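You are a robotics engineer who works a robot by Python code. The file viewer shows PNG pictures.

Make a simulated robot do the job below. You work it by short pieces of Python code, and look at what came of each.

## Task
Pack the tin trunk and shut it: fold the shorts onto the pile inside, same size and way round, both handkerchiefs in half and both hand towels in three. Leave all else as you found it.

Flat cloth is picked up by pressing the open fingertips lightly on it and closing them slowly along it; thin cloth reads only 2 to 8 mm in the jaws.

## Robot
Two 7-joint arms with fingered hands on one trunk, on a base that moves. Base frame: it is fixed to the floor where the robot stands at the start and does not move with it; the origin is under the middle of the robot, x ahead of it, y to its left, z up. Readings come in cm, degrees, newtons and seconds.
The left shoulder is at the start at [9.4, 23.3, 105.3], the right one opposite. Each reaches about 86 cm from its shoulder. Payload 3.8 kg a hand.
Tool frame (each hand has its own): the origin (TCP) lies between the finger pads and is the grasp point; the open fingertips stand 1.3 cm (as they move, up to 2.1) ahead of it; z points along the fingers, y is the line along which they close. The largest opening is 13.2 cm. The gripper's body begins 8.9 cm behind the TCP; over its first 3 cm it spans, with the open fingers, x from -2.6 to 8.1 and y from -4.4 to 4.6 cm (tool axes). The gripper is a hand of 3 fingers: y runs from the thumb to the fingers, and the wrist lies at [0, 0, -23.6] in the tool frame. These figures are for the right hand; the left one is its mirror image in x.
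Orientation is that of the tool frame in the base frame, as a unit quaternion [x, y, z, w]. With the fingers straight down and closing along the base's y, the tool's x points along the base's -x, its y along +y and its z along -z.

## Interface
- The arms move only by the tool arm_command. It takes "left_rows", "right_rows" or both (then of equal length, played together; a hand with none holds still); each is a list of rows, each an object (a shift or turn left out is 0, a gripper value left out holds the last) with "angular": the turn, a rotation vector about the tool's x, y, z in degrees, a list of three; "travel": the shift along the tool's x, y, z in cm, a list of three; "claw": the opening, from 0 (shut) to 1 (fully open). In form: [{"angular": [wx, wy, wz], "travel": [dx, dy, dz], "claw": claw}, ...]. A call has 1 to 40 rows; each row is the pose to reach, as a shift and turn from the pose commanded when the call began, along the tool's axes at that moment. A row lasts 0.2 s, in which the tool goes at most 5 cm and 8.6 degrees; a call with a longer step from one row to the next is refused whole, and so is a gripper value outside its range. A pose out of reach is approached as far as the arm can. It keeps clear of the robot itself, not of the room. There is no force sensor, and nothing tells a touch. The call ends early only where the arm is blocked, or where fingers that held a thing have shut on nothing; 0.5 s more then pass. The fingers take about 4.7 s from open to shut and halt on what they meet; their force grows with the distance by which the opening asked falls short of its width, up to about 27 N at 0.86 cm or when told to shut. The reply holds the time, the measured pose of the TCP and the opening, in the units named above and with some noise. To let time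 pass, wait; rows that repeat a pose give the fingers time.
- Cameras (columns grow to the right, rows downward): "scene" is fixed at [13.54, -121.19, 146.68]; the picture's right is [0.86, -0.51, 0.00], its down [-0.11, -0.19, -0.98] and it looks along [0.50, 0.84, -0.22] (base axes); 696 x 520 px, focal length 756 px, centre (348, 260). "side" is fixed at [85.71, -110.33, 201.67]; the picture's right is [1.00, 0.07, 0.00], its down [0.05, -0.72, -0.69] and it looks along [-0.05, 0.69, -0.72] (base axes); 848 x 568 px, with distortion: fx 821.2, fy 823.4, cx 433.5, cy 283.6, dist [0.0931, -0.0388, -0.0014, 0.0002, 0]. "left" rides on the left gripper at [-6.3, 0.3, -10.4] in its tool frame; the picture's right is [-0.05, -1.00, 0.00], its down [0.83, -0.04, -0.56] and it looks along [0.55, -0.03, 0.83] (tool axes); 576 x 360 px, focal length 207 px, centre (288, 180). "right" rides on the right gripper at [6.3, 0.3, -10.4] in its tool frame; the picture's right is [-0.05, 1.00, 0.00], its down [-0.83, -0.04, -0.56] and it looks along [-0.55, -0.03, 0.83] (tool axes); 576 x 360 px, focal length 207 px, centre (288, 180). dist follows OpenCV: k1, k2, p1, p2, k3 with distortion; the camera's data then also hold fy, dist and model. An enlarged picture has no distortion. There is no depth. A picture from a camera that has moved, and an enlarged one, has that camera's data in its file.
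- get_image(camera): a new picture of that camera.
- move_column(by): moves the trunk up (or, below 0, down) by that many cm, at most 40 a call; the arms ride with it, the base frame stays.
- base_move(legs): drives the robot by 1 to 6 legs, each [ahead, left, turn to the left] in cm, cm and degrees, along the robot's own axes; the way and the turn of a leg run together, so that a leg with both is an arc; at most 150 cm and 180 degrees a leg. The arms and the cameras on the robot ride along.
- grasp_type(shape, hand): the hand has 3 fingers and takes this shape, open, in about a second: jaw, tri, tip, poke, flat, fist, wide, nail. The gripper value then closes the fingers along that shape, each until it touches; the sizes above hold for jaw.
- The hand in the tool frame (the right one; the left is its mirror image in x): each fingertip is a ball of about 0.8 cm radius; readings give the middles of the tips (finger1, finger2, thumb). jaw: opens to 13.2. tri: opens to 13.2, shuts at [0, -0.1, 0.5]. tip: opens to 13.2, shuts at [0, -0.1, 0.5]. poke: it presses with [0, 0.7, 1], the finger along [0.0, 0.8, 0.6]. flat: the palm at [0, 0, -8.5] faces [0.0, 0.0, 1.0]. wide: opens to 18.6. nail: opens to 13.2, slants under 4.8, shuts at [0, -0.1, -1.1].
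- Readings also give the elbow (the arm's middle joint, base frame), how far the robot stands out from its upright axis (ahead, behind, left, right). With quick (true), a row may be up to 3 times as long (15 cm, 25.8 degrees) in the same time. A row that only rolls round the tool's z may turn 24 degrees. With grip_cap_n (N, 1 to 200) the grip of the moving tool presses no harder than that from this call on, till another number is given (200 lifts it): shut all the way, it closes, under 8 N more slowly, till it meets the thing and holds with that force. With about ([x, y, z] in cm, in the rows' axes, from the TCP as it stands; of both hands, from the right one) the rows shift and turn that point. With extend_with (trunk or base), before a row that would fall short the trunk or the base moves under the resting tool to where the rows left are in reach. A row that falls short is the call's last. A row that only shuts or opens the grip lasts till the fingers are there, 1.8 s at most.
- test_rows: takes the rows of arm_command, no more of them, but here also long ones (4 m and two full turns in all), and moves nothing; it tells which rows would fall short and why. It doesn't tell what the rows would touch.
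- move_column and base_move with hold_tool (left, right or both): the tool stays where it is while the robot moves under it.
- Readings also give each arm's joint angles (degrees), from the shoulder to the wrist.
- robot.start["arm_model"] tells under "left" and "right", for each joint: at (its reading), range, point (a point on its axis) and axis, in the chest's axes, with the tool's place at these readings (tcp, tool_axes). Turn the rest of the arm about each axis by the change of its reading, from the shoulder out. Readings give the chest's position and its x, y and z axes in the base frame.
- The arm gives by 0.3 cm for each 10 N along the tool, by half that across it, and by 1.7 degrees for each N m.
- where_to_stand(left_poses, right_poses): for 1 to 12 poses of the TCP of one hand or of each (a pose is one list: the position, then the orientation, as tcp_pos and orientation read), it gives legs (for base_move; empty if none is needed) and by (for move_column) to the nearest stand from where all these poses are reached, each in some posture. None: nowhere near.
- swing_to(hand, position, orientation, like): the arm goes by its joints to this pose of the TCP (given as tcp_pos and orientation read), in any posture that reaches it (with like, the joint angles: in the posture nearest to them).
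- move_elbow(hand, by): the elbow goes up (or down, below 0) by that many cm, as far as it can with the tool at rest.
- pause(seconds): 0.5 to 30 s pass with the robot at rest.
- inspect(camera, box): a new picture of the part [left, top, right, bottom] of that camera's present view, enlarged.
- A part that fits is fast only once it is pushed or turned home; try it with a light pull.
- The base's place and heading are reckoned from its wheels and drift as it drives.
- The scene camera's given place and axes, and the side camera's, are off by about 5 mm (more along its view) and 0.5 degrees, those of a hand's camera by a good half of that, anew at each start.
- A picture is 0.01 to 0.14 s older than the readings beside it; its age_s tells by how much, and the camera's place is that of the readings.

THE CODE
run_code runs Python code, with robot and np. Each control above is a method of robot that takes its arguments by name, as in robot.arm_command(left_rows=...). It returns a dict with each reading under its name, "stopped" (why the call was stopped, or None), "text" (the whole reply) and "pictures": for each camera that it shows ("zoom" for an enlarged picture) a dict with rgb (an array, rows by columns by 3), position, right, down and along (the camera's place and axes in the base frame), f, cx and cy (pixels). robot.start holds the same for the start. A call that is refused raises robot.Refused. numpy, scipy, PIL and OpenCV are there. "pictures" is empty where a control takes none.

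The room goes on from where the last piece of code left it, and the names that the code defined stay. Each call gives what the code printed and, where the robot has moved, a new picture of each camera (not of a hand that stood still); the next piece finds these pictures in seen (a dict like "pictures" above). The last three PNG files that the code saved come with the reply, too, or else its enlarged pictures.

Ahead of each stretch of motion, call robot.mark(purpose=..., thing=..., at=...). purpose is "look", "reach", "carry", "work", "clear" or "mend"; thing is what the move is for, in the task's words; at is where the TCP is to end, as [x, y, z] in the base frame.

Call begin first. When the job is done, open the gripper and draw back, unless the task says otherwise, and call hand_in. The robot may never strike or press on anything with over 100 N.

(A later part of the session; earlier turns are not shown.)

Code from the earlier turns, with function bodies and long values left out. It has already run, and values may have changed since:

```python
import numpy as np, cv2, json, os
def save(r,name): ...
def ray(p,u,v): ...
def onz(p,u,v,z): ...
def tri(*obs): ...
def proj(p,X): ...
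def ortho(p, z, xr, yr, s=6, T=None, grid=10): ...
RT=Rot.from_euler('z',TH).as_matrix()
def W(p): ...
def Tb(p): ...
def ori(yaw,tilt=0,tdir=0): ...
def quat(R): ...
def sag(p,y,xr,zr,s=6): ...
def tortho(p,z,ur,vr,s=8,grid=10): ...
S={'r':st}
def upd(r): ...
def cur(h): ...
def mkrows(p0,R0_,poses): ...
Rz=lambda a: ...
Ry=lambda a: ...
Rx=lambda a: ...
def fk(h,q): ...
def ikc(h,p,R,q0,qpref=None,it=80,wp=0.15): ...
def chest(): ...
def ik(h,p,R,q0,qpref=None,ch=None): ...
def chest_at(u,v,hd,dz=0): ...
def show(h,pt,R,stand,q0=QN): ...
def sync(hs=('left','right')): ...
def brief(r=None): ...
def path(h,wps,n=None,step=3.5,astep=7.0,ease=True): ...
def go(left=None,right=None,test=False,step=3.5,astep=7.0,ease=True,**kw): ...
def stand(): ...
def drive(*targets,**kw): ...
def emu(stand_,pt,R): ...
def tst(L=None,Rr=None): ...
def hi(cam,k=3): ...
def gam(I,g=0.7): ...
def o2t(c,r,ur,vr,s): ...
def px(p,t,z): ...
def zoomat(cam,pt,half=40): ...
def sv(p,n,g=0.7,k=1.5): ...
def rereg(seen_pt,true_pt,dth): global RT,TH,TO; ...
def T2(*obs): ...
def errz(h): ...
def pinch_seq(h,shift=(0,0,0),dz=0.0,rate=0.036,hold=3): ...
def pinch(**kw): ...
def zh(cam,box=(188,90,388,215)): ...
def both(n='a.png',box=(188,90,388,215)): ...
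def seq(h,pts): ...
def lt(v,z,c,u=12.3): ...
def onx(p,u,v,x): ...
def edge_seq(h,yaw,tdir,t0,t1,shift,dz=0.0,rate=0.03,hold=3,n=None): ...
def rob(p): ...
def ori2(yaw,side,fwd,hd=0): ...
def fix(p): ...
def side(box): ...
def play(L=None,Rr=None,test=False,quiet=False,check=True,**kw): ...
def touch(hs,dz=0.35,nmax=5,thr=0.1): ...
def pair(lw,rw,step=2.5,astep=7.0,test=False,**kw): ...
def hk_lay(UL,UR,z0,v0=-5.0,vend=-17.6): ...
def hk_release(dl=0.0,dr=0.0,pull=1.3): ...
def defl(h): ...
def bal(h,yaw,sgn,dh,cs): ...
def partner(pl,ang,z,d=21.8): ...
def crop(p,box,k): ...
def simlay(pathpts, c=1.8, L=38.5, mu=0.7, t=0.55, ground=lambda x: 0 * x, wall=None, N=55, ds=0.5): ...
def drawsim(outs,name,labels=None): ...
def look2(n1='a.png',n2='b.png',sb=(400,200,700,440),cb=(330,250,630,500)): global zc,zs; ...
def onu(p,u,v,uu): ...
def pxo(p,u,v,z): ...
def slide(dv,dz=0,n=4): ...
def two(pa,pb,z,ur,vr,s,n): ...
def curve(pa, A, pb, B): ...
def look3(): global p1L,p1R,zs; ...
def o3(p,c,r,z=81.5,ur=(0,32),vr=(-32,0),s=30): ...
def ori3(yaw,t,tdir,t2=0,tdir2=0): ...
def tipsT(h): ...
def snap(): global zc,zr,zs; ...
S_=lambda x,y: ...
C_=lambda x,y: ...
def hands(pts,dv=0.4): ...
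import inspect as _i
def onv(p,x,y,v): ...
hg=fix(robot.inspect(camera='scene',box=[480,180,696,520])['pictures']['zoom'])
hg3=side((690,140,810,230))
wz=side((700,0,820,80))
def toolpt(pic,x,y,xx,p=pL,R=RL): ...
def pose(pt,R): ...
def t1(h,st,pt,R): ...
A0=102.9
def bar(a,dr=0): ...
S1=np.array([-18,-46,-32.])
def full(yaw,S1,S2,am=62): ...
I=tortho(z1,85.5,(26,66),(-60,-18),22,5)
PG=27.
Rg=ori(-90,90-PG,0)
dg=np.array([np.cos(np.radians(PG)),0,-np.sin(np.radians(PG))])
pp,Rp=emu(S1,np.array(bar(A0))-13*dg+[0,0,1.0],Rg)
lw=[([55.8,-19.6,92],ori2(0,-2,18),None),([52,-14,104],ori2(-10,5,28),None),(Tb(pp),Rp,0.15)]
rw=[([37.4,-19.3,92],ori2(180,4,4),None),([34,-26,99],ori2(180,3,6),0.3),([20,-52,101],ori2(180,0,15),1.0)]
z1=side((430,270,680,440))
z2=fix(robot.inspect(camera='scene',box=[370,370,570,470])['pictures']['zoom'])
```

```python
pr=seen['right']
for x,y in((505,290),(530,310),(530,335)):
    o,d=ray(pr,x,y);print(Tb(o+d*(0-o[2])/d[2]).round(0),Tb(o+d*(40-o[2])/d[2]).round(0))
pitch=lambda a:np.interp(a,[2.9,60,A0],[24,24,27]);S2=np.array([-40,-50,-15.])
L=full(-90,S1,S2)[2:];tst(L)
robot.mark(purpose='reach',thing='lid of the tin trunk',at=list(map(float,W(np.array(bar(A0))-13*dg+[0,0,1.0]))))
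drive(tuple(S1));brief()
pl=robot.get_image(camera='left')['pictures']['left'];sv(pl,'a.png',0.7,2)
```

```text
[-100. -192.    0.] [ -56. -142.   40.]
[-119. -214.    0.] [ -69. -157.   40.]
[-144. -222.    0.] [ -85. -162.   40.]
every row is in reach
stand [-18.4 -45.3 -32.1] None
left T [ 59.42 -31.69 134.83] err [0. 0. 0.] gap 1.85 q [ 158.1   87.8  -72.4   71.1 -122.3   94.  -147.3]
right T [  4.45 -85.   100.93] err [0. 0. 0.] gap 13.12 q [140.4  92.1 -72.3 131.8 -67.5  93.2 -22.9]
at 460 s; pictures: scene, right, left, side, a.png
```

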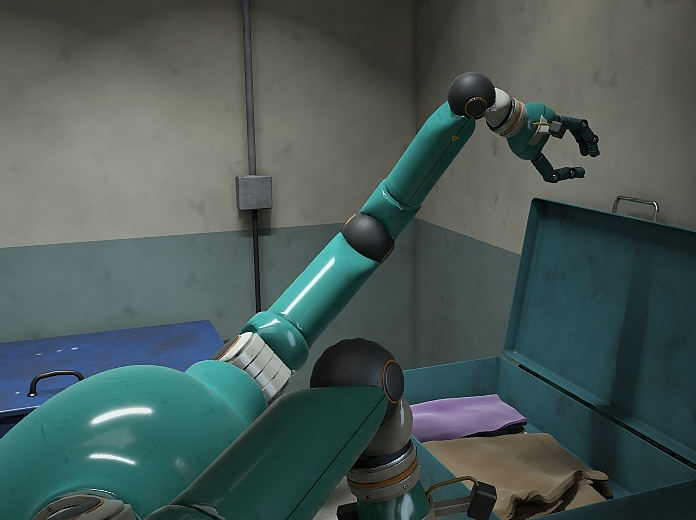

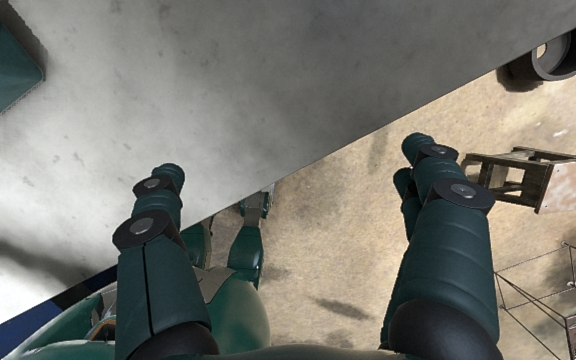

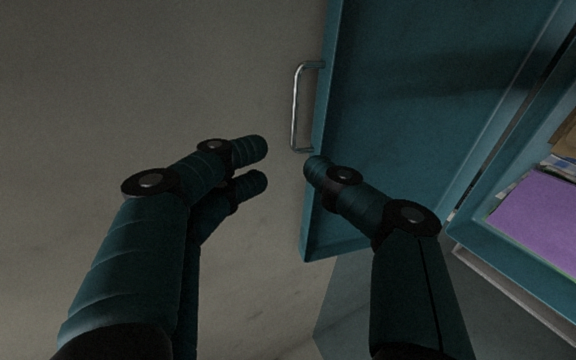

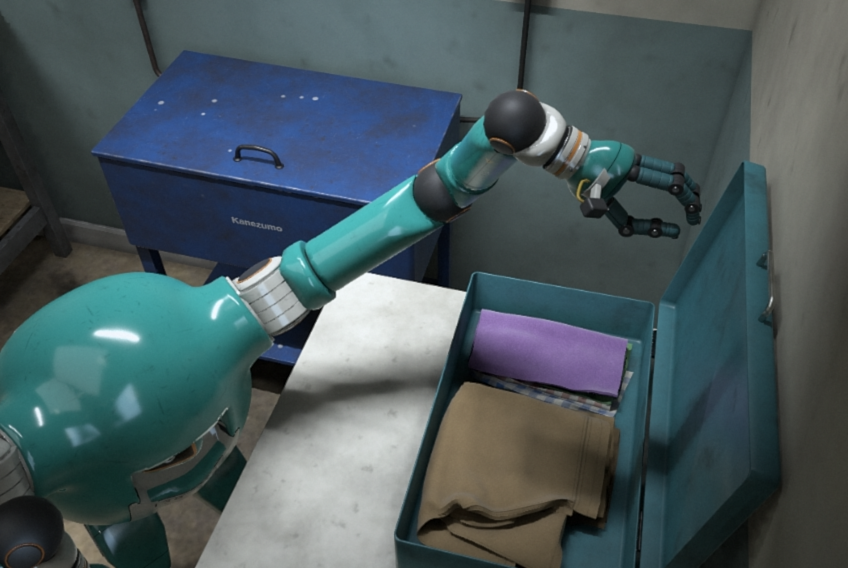

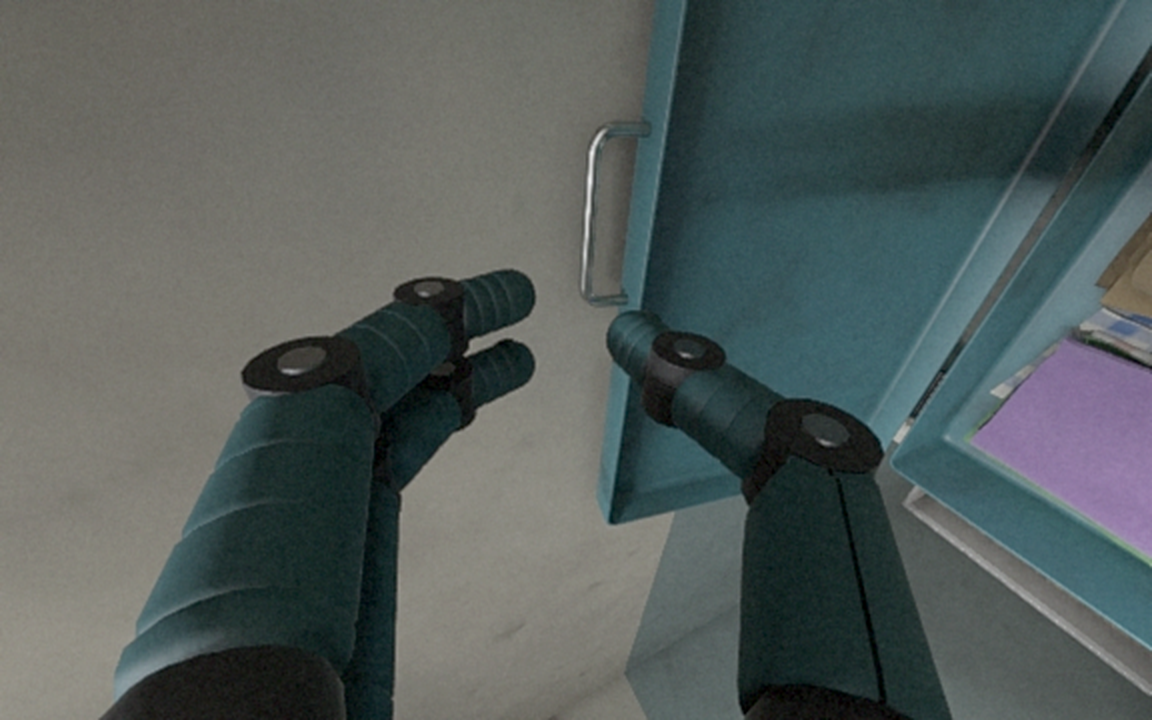

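```python
c1=fix(robot.inspect(camera='scene',box=[540,110,680,230])['pictures']['zoom']);sv(c1,'a.png',0.6,1.6)
s1=side((630,160,800,330));sv(s1,'b.png',0.6,1.5)
l1=robot.inspect(camera='left',box=[230,45,400,185])['pictures']['zoom'];sv(l1,'c.png',0.6,2)
print(tipsT('left'),c1['rgb'].shape,s1['rgb'].shape,l1['rgb'].shape)
p,R=cur('left')
for t in S['r']['left_fingertips']:
    X=p+R@np.array(t);print(proj(c1,X)[0]*1.6,proj(s1,X)[0]*1.5,proj(l1,X)[0]*2)
```

```text
[[ 60.7 -32.9 136.2]
 [ 60.8 -30.5 136.2]
 [ 58.9 -31.7 133. ]] (520, 696, 3) (572, 848, 3) (360, 576, 3)
[458.6 305.1] [561.4 296.9] [279.9 517.4]
[394.8 299.8] [565.7 234.1] [290.1 695.3]
[352.4 440.8] [456.2 352.2] [599.6 634. ]
at 460 s; pictures: a.png, b.png, c.png
```

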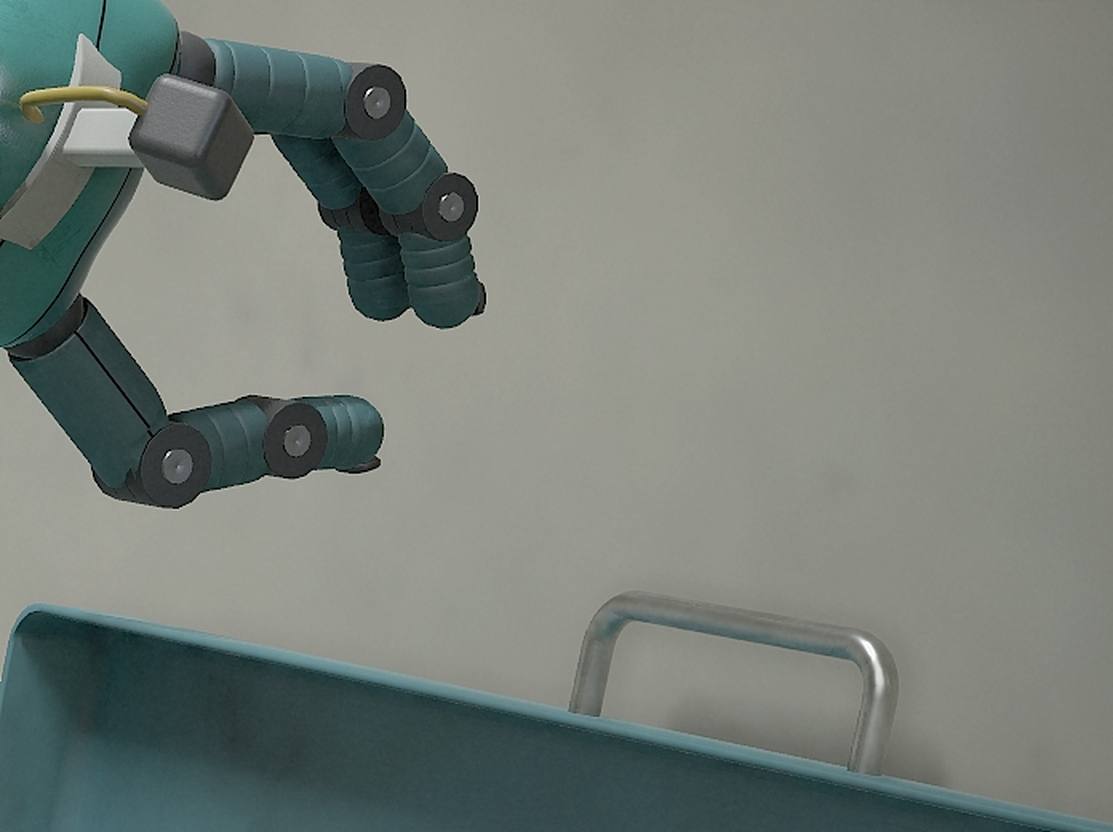

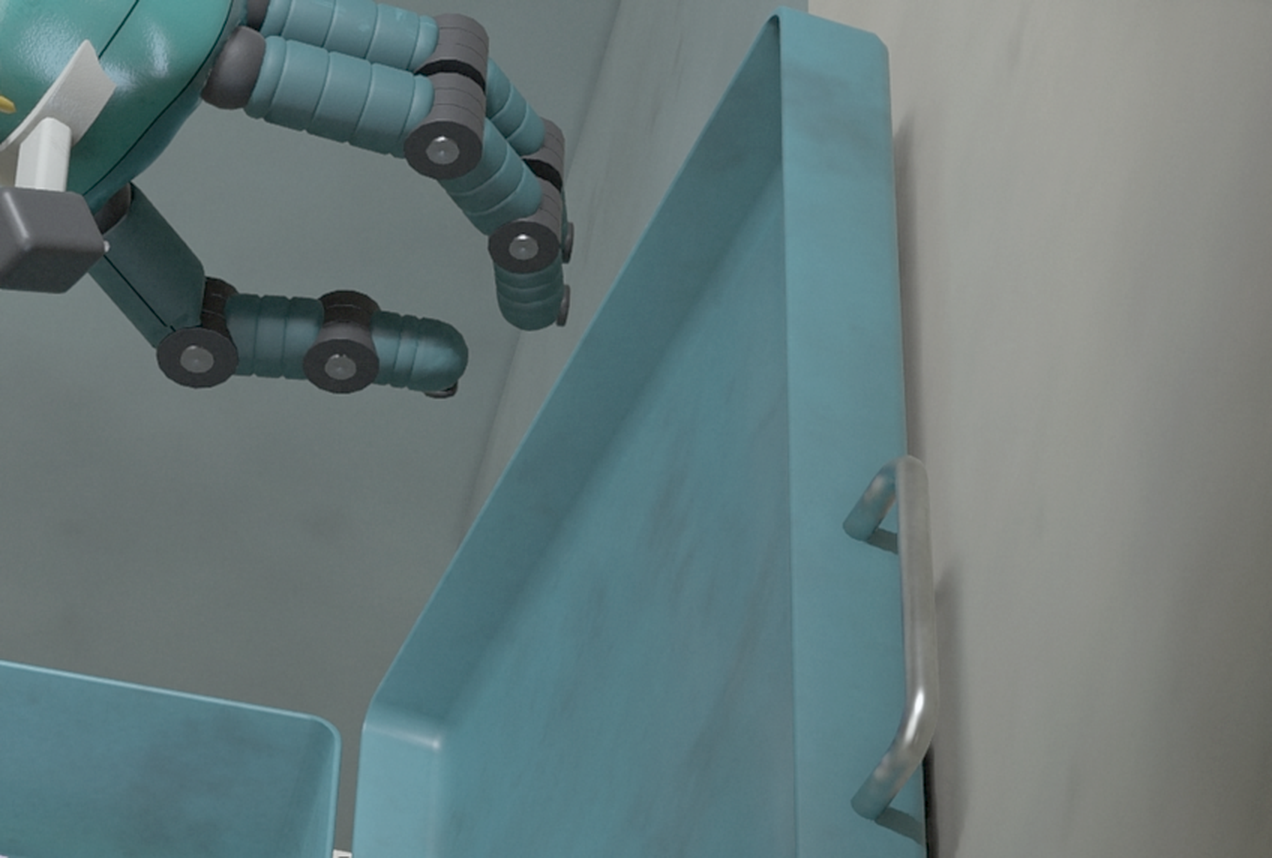

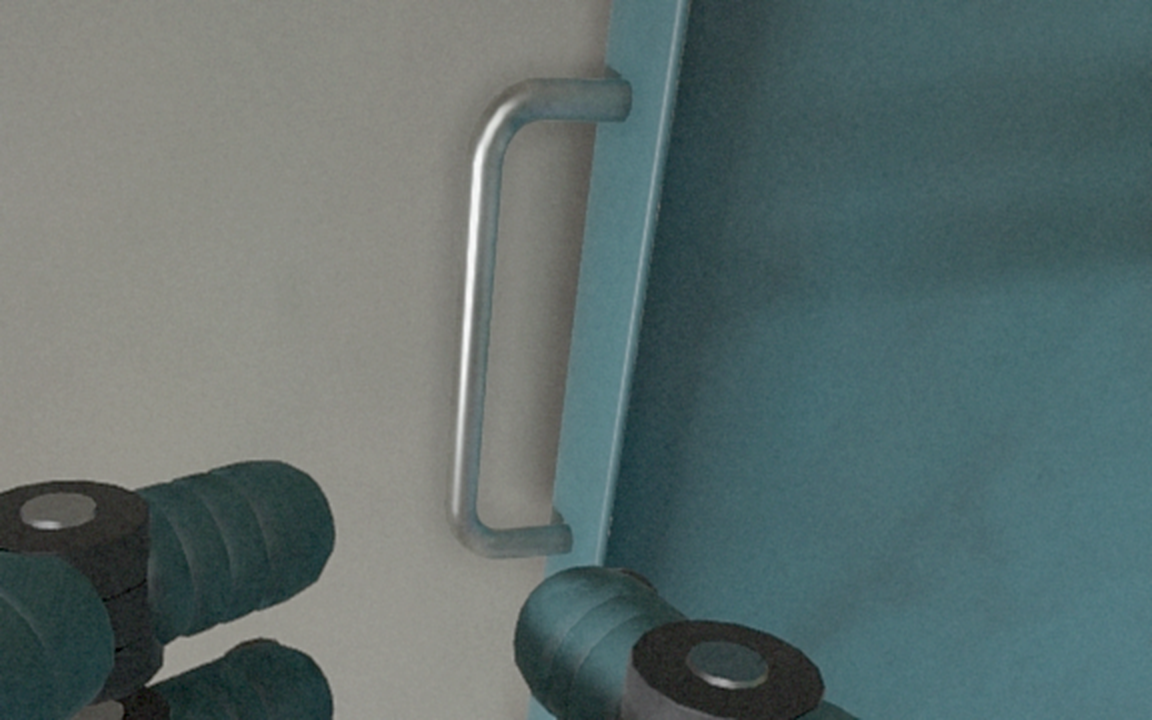

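```python
tp=tipsT('left')
f1=T2((c1,445/1.6,293/1.6),(s1,530/1.5,298/1.5));th=T2((c1,348/1.6,431/1.6),(s1,431/1.5,353/1.5))
print('offset told-seen',(tp[0]-f1).round(2),(tp[2]-th).round(2))
A_=T2((c1,603/1.6,601/1.6),(s1,910/1.5,463/1.5));B_=T2((c1,885/1.6,646/1.6),(s1,924/1.5,721/1.5))
# hand camera: corners of the bar's centre line and post feet
for nm,(x,y) in (('right corner',(492,101)),('left corner',(461,544)),('right foot',(622,100)),('left foot',(566,538))):
    o,d=ray(l1,x/2,y/2);o=Tb(o);d=d@RT;print(nm,o.round(2),d.round(4),[(o+d*(u-o[0])/d[0]).round(2).tolist() for u in(71,71.7,72.4)])
# two rays, known spacing 9.74 along v
o,d1=ray(l1,492/2,101/2);_,d2=ray(l1,461/2,544/2);o=Tb(o);d1=d1@RT;d2=d2@RT
t=np.linalg.lstsq(np.c_[d2,-d1],np.array([0,9.74,0]),rcond=None)[0];print(o+d2*t[0],o+d1*t[1])
c2=fix(robot.inspect(camera='scene',box=[540,110,680,230])['pictures']['zoom'])
l2=robot.inspect(camera='left',box=[400,0,576,290])['pictures']['zoom'];sv(l2,'a.png',0.6,2);print(l2['rgb'].shape)
```

```text
[ 59.94 -33.49 136.57] [0.05, 0.05]
[ 58.3  -32.31 133.32] [0.02, 0.02]
offset told-seen [ 0.8  0.6 -0.3] [ 0.6  0.6 -0.3]
[ 70.98 -26.69 127.79] [0.21, 0.21]
[ 71.16 -36.36 128.07] [0.03, 0.03]
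right corner [ 50.3 -37.9 139.9] [ 0.9  0.1 -0.5] [[71.0, -36.14, 128.03], [71.7, -36.08, 127.63], [72.4, -36.02, 127.23]]
left corner [ 50.3 -37.9 139.9] [ 0.8  0.4 -0.4] [[71.0, -26.61, 128.04], [71.7, -26.22, 127.64], [72.4, -25.84, 127.24]]
right foot [ 50.3 -37.9 139.9] [ 0.8  0.1 -0.6] [[71.0, -36.19, 124.93], [71.7, -36.13, 124.42], [72.4, -36.08, 123.92]]
left foot [ 50.3 -37.9 139.9] [ 0.7  0.4 -0.5] [[71.0, -26.24, 124.92], [71.7, -25.85, 124.42], [72.4, -25.45, 123.91]]
[ 71.4 -26.4 127.8] [ 71.4 -36.1 127.8]
(360, 576, 3)
at 460 s; pictures: a.png
```

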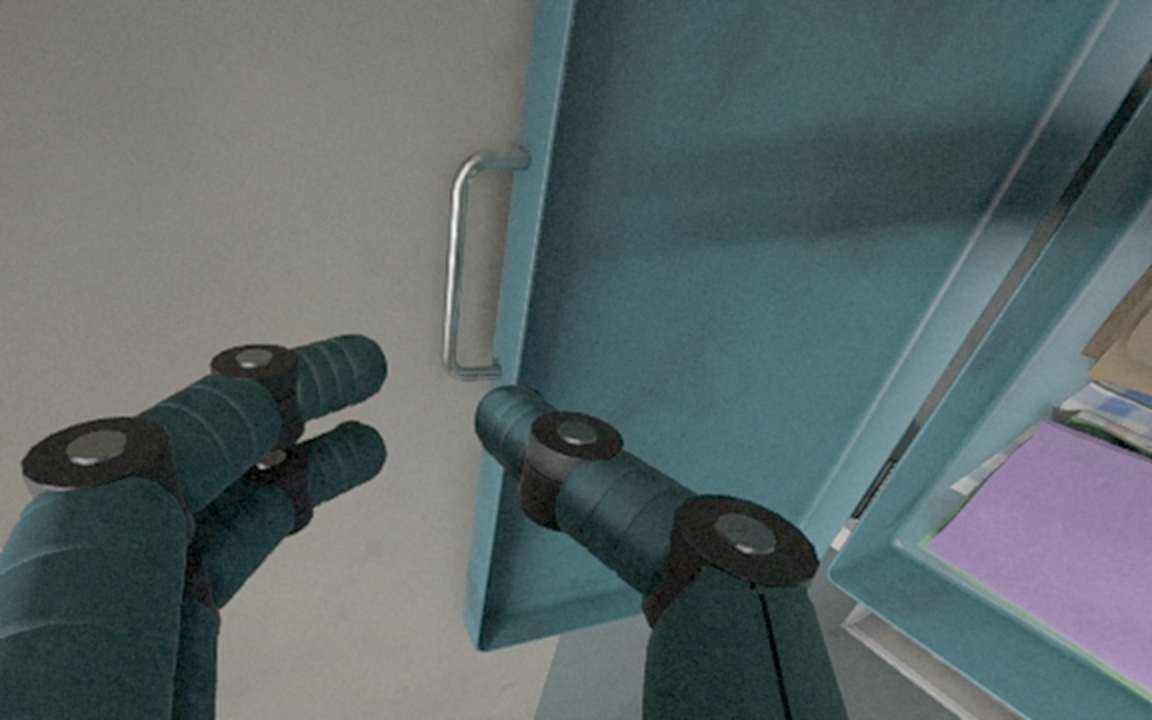

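```python
def onzT(pic,x,y,z):
    o,d=ray(pic,x,y);o=Tb(o);d=d@RT;return (o+d*(z-o[2])/d[2]).round(2)
print('hinge proj',proj(l2,W([63.36,-16.6,91.41]))[0]*2, onzT(l2,893/2,463/2,91.41))
for q in((556,637),(535,718)): print('wall',onzT(l2,q[0]/2,q[1]/2,109.56))
print('corner',onzT(pl,625/2,672/2,109.56))
print('lid corner',onzT(l2,482/2,648/2,124.63))
# paint line on the back wall in the side camera (seen frame)
print('side wall line',[onzT(hg3,551/1.3,y/1.3,109.86) for y in(5,170)],[onzT(wz,371,y,109.86) for y in(230,560)])
print('scene wall line',onzT(hg,684/1.6,183/1.6,109.86))
print(S['r']['left_fingertips'])
```

```text
hinge proj [892.1 456.3] [ 63.1 -16.1  91.4]
wall [ 75.2  10.5 109.6]
wall [ 75.   26.6 109.6]
corner [ 75.7  64.1 109.6]
lid corner [ 69.1  -4.5 124.6]
side wall line [array([ 73.3,  23.3, 109.9]), array([ 73.3,  17.1, 109.9])] [array([ 73.4,  62.6, 109.9]), array([ 73.4,  43.9, 109.9])]
scene wall line [ 74.2   8.3 109.9]
[[-1.25, 1.86, 0.54], [1.16, 1.81, 0.58], [-0.02, -1.87, 0.4]]
at 460 s; pictures: none, as the robot has not moved
```

```python
BAR=np.array([71.72,-31.1,127.63]);HG=np.array([63.45,91.55]);VH=-31.1
RB=float(np.hypot(BAR[0]-HG[0],BAR[2]-HG[1]));A0=float(np.degrees(np.arctan2(BAR[2]-HG[1],HG[0]-BAR[0])));print(RB,A0)
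G=BAR-0.25*dg
robot.mark(purpose='reach',thing='lid of the tin trunk',at=list(map(float,W(G))))
go(left=[(G-5*dg,Rg,0.15),(G,Rg,0.15)],step=1.8)
c1=fix(robot.inspect(camera='scene',box=[585,160,685,240])['pictures']['zoom']);sv(c1,'a.png',0.6,1.5)
s1=side((700,235,820,335));sv(s1,'b.png',0.6,1.3)
l1=robot.inspect(camera='left',box=[190,70,390,220])['pictures']['zoom'];sv(l1,'c.png',0.6,1.8)
```

```text
37.01566290099368 102.90992328461452
left T [ 71.47 -31.1  127.72] err [-0.03 -0.   -0.02] gap 1.85 q [ 143.2   82.8  -69.8   51.7 -122.3   74.  -154.1]
right T [  4.44 -84.99 100.94] err [-0.01  0.01  0.01] gap 13.12 q [140.4  92.1 -72.3 131.9 -67.5  93.1 -22.9]
at 462 s; pictures: scene, left, side, a.png, b.png, c.png
```

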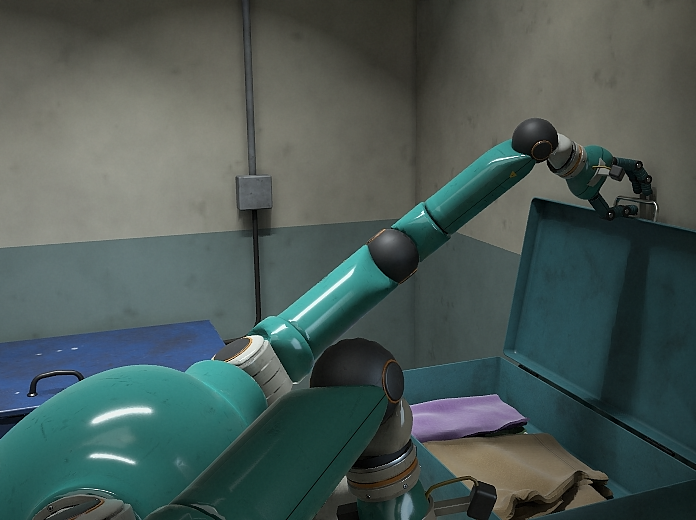

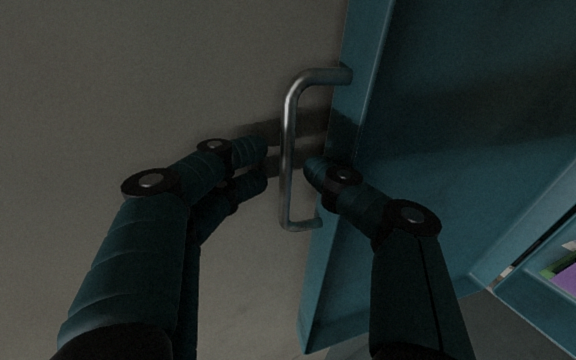

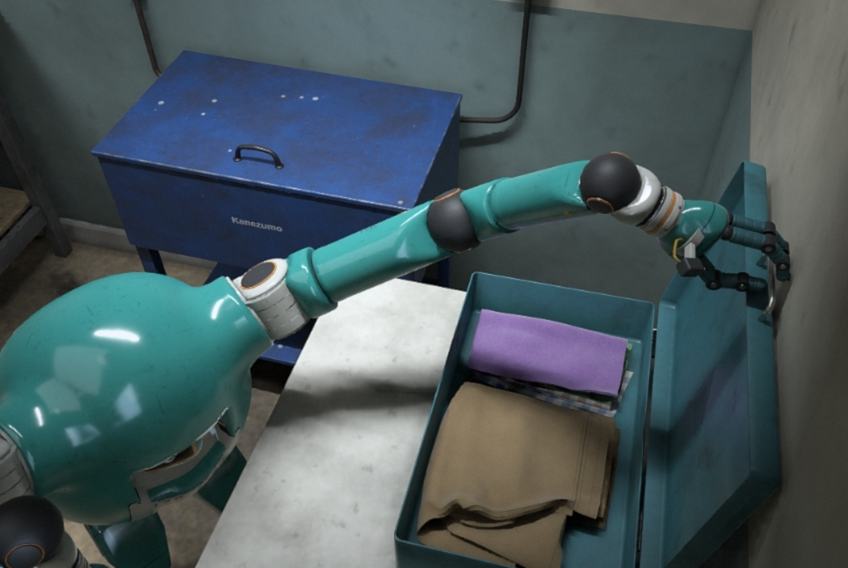

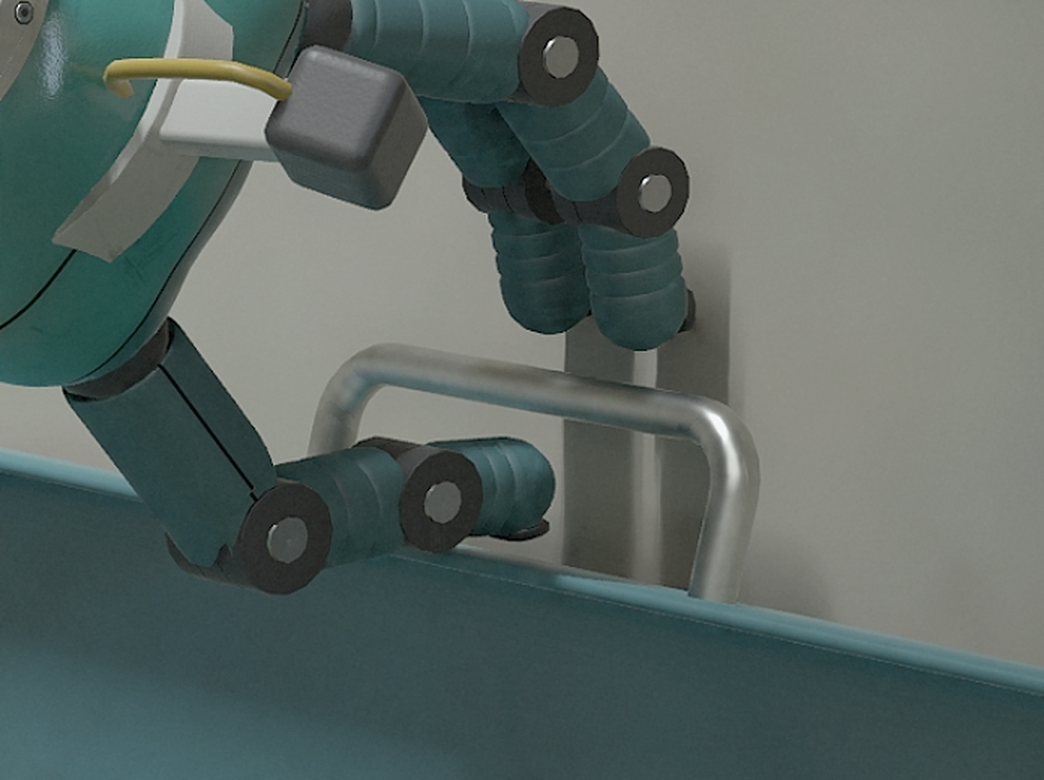

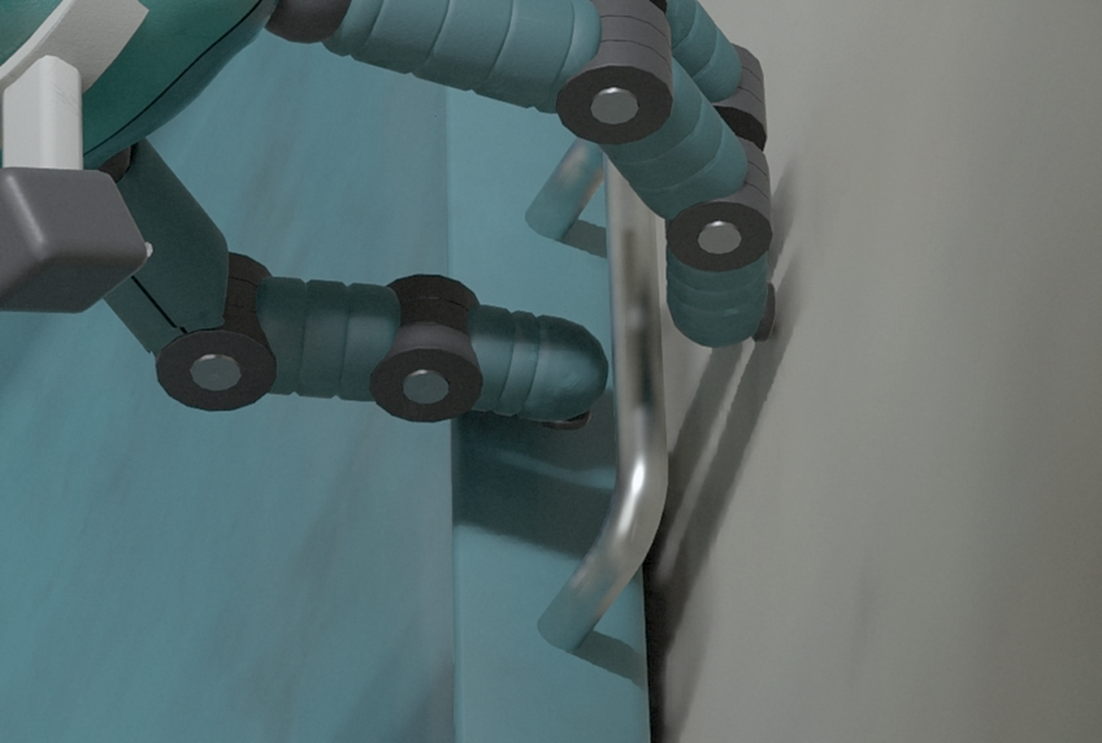

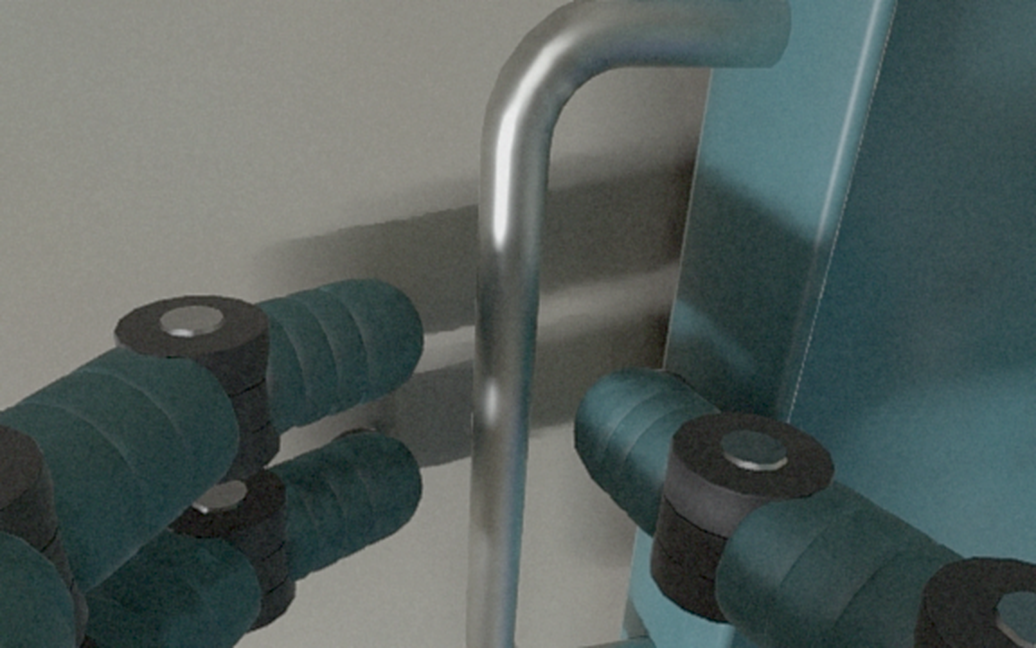

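```python
tp=tipsT('left')
f1=T2((c1,640/1.5,303/1.5),(s1,717/1.3,298/1.3));th=T2((c1,507/1.5,486/1.5),(s1,557/1.3,368/1.3))
off=((tp[0]-f1)+(tp[2]-th))/2;print((tp[0]-f1).round(2),(tp[2]-th).round(2))
curve(c1,[(480/1.5,380/1.5),(560/1.5,393/1.5),(640/1.5,407/1.5)],s1,[(632/1.3,150/1.3),(636/1.3,300/1.3),(642/1.3,460/1.3)])
b=np.array([71.07,-31.6,127.93])+off;p,R=cur('left');print(b,R.T@(W(b)-p))
```

```text
[ 71.91 -32.89 129.62] [0.03, 0.03]
[ 70.32 -31.73 126.33] [0.01, 0.01]
[ 0.9  0.5 -0.5] [ 0.7  0.6 -0.5]
[ 71.2 -29.9 127.9] 0.0
[ 71.1 -31.9 128. ] 0.0
[ 71.2 -33.9 128. ] 0.0
[ 71.8 -31.  127.5] [ 0.1 -0.1  0.5]
at 462 s; pictures: none, as the robot has not moved
```

```python
BAR=np.array([71.87,-31.1,127.5]);G2=BAR-0.2*dg
robot.mark(purpose='reach',thing='lid of the tin trunk',at=list(map(float,W(G2))))
play(seq('left',[(G+(G2-G)*0.3,Rg,0.105),(G2,Rg,0.06),(G2,Rg,0.0)]),grip_cap_n=200)
print(S['r']['left_fingertips'])
c1=fix(robot.inspect(camera='scene',box=[585,160,685,240])['pictures']['zoom']);sv(c1,'a.png',0.6,1.5)
s1=side((700,235,820,335));sv(s1,'b.png',0.6,1.3)
l1=robot.inspect(camera='left',box=[190,70,390,220])['pictures']['zoom'];sv(l1,'c.png',0.6,1.8)
```

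```text
left T [ 71.73 -31.08 127.5 ] err [ 0.04  0.02 -0.09] gap 1.01 q [ 143.    82.6  -69.8   51.  -122.3   73.7 -154.4]
right T [  4.47 -84.99 100.93] err [0.02 0.01 0.  ] gap 13.12 q [140.4  92.1 -72.3 131.9 -67.5  93.1 -22.9]
[[-1.18, 0.77, 0.27], [1.24, 0.78, 0.41], [0.04, -1.1, 0.26]]
at 464 s; pictures: scene, left, side, a.png, b.png, c.png
```

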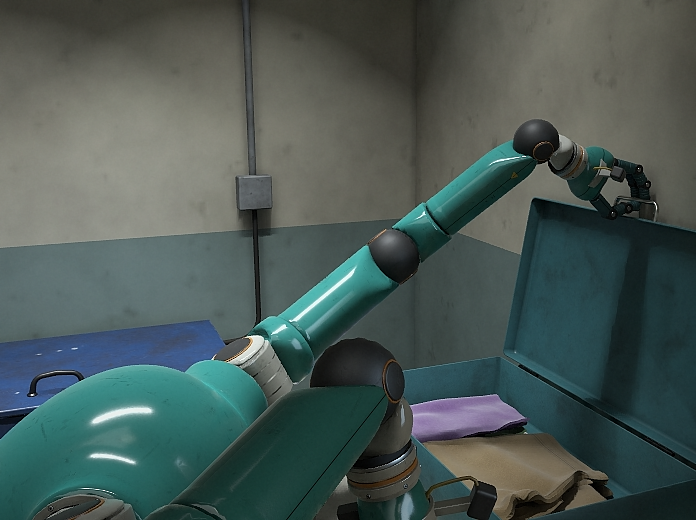

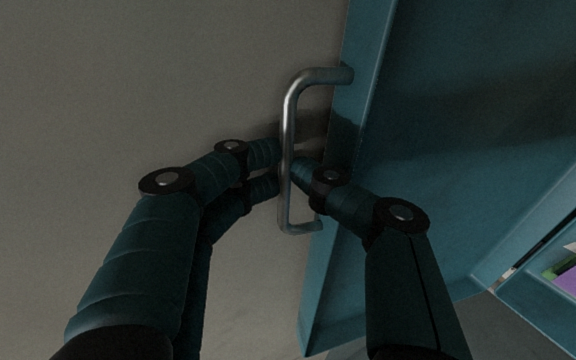

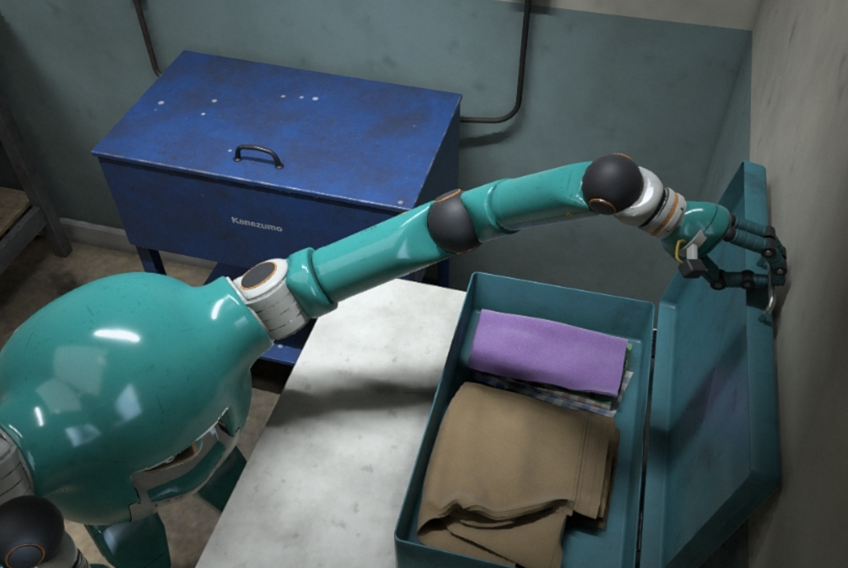

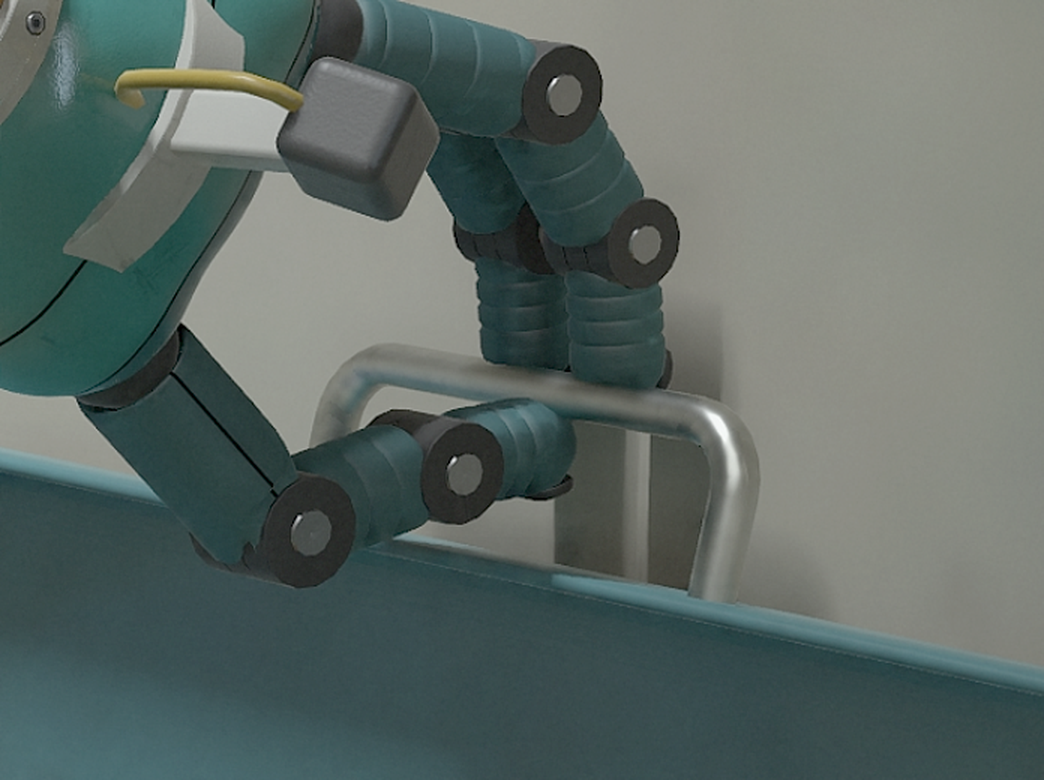

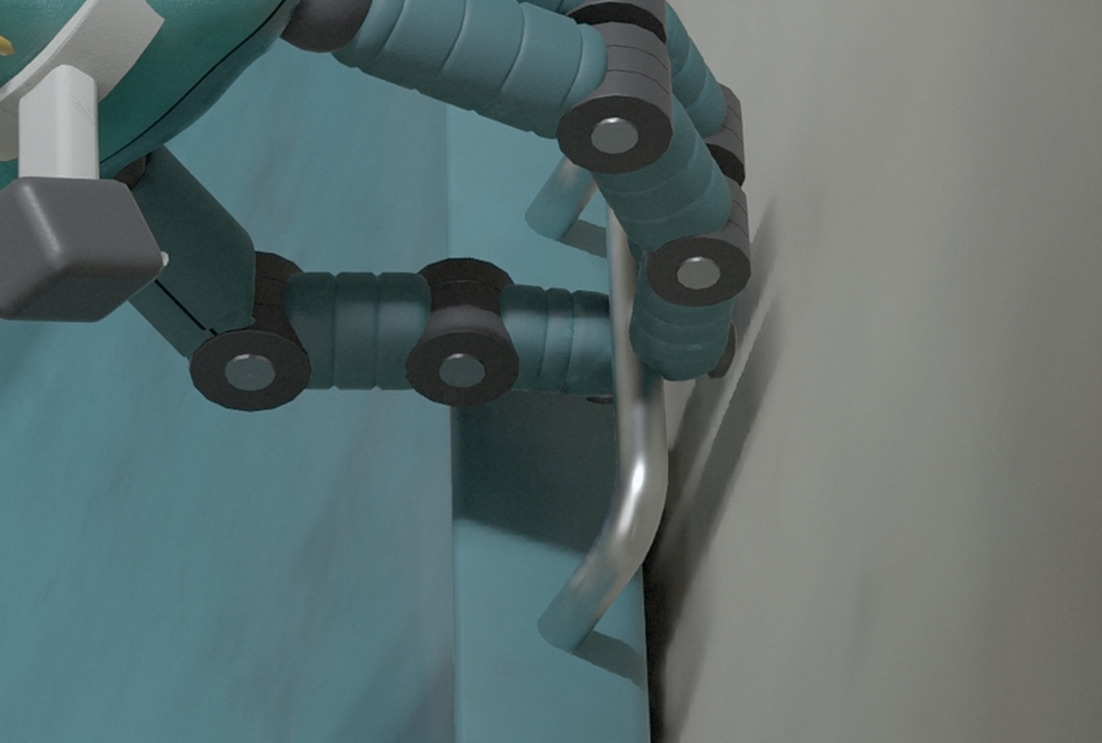

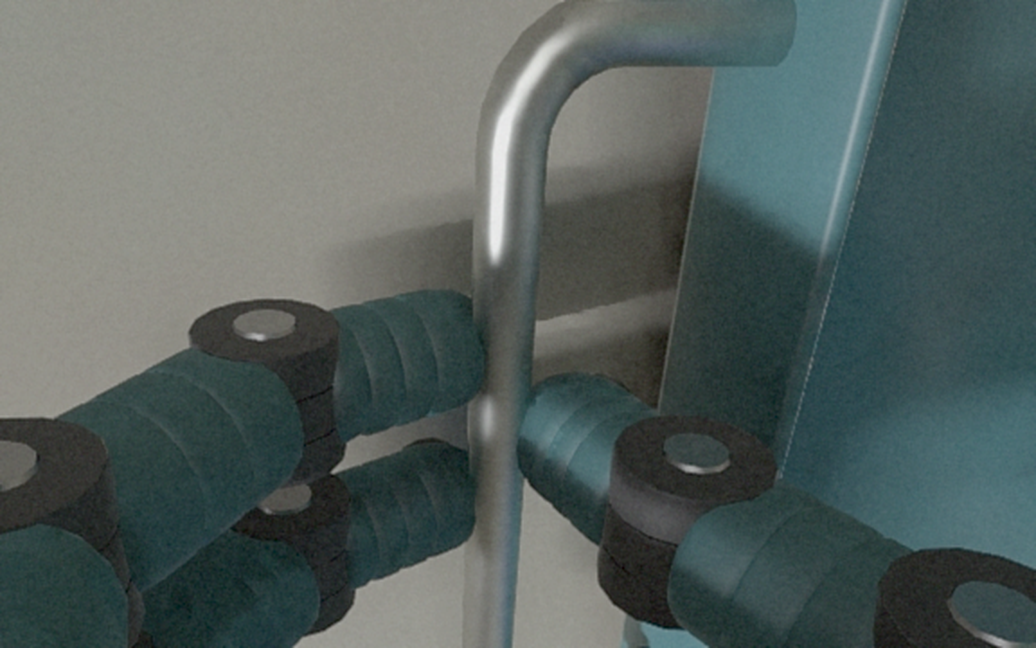

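```python
HG=np.array([63.8,91.5]);RB=float(np.hypot(BAR[0]-HG[0],BAR[2]-HG[1]));A0=float(np.degrees(np.arctan2(BAR[2]-HG[1],HG[0]-BAR[0])));print(RB,A0)
pitch=lambda a:np.interp(a,[2.9,60,A0],[24,24,27])
def lidpose(a,dr=0,zb=0.2):
    p=pitch(a);d=np.array([np.cos(np.radians(p)),0,-np.sin(np.radians(p))])
    return (np.array(bar(a,dr))-zb*d,ori(-90,90-p,0),0.0)
def ease(n):
    s=np.arange(1,n+1)/n;return 0.35*s+0.65*(3*s*s-2*s**3)
AM=62.
rows=[lidpose(A0+(AM-A0)*s) for s in ease(17)]
robot.mark(purpose='work',thing='lid of the tin trunk',at=list(map(float,W(rows[-1][0]))))
play(seq('left',rows))
print(S['r']['left_fingertips'])
def lookbar():
    global c1,s1,l1
    X=cur('left')[0]
    x,y=proj(fix(robot.get_image(camera='scene')['pictures']['scene']),X)[0]
    c1=fix(robot.inspect(camera='scene',box=[int(x-55),int(y-45),int(x+55),int(y+45)])['pictures']['zoom']);sv(c1,'a.png',0.6,1.5)
    x,y=proj(fix(robot.get_image(camera='side')['pictures']['side']),X)[0]
    s1=side((int(x-65),int(y-45),int(x+65),int(y+45)));sv(s1,'b.png',0.6,1.3)
    l1=robot.inspect(camera='left',box=[190,70,390,220])['pictures']['zoom'];sv(l1,'c.png',0.6,1.8)
lookbar()
```

```text
36.89342624370906 102.63492959959774
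left T [ 46.38 -31.02 124.13] err [ 0.09  0.08 -0.03] gap 0.88 q [ 144.3  110.1  -59.9  119.5 -113.3  103.5 -122.2]
right T [  4.51 -84.99 100.96] err [0.06 0.   0.03] gap 13.12 q [140.4  92.1 -72.3 131.9 -67.5  93.1 -22.9]
[[-1.22, 0.73, 0.26], [1.19, 0.7, 0.29], [-0.05, -1.02, 0.3]]
at 468 s; pictures: scene, left, side, a.png, b.png, c.png
```

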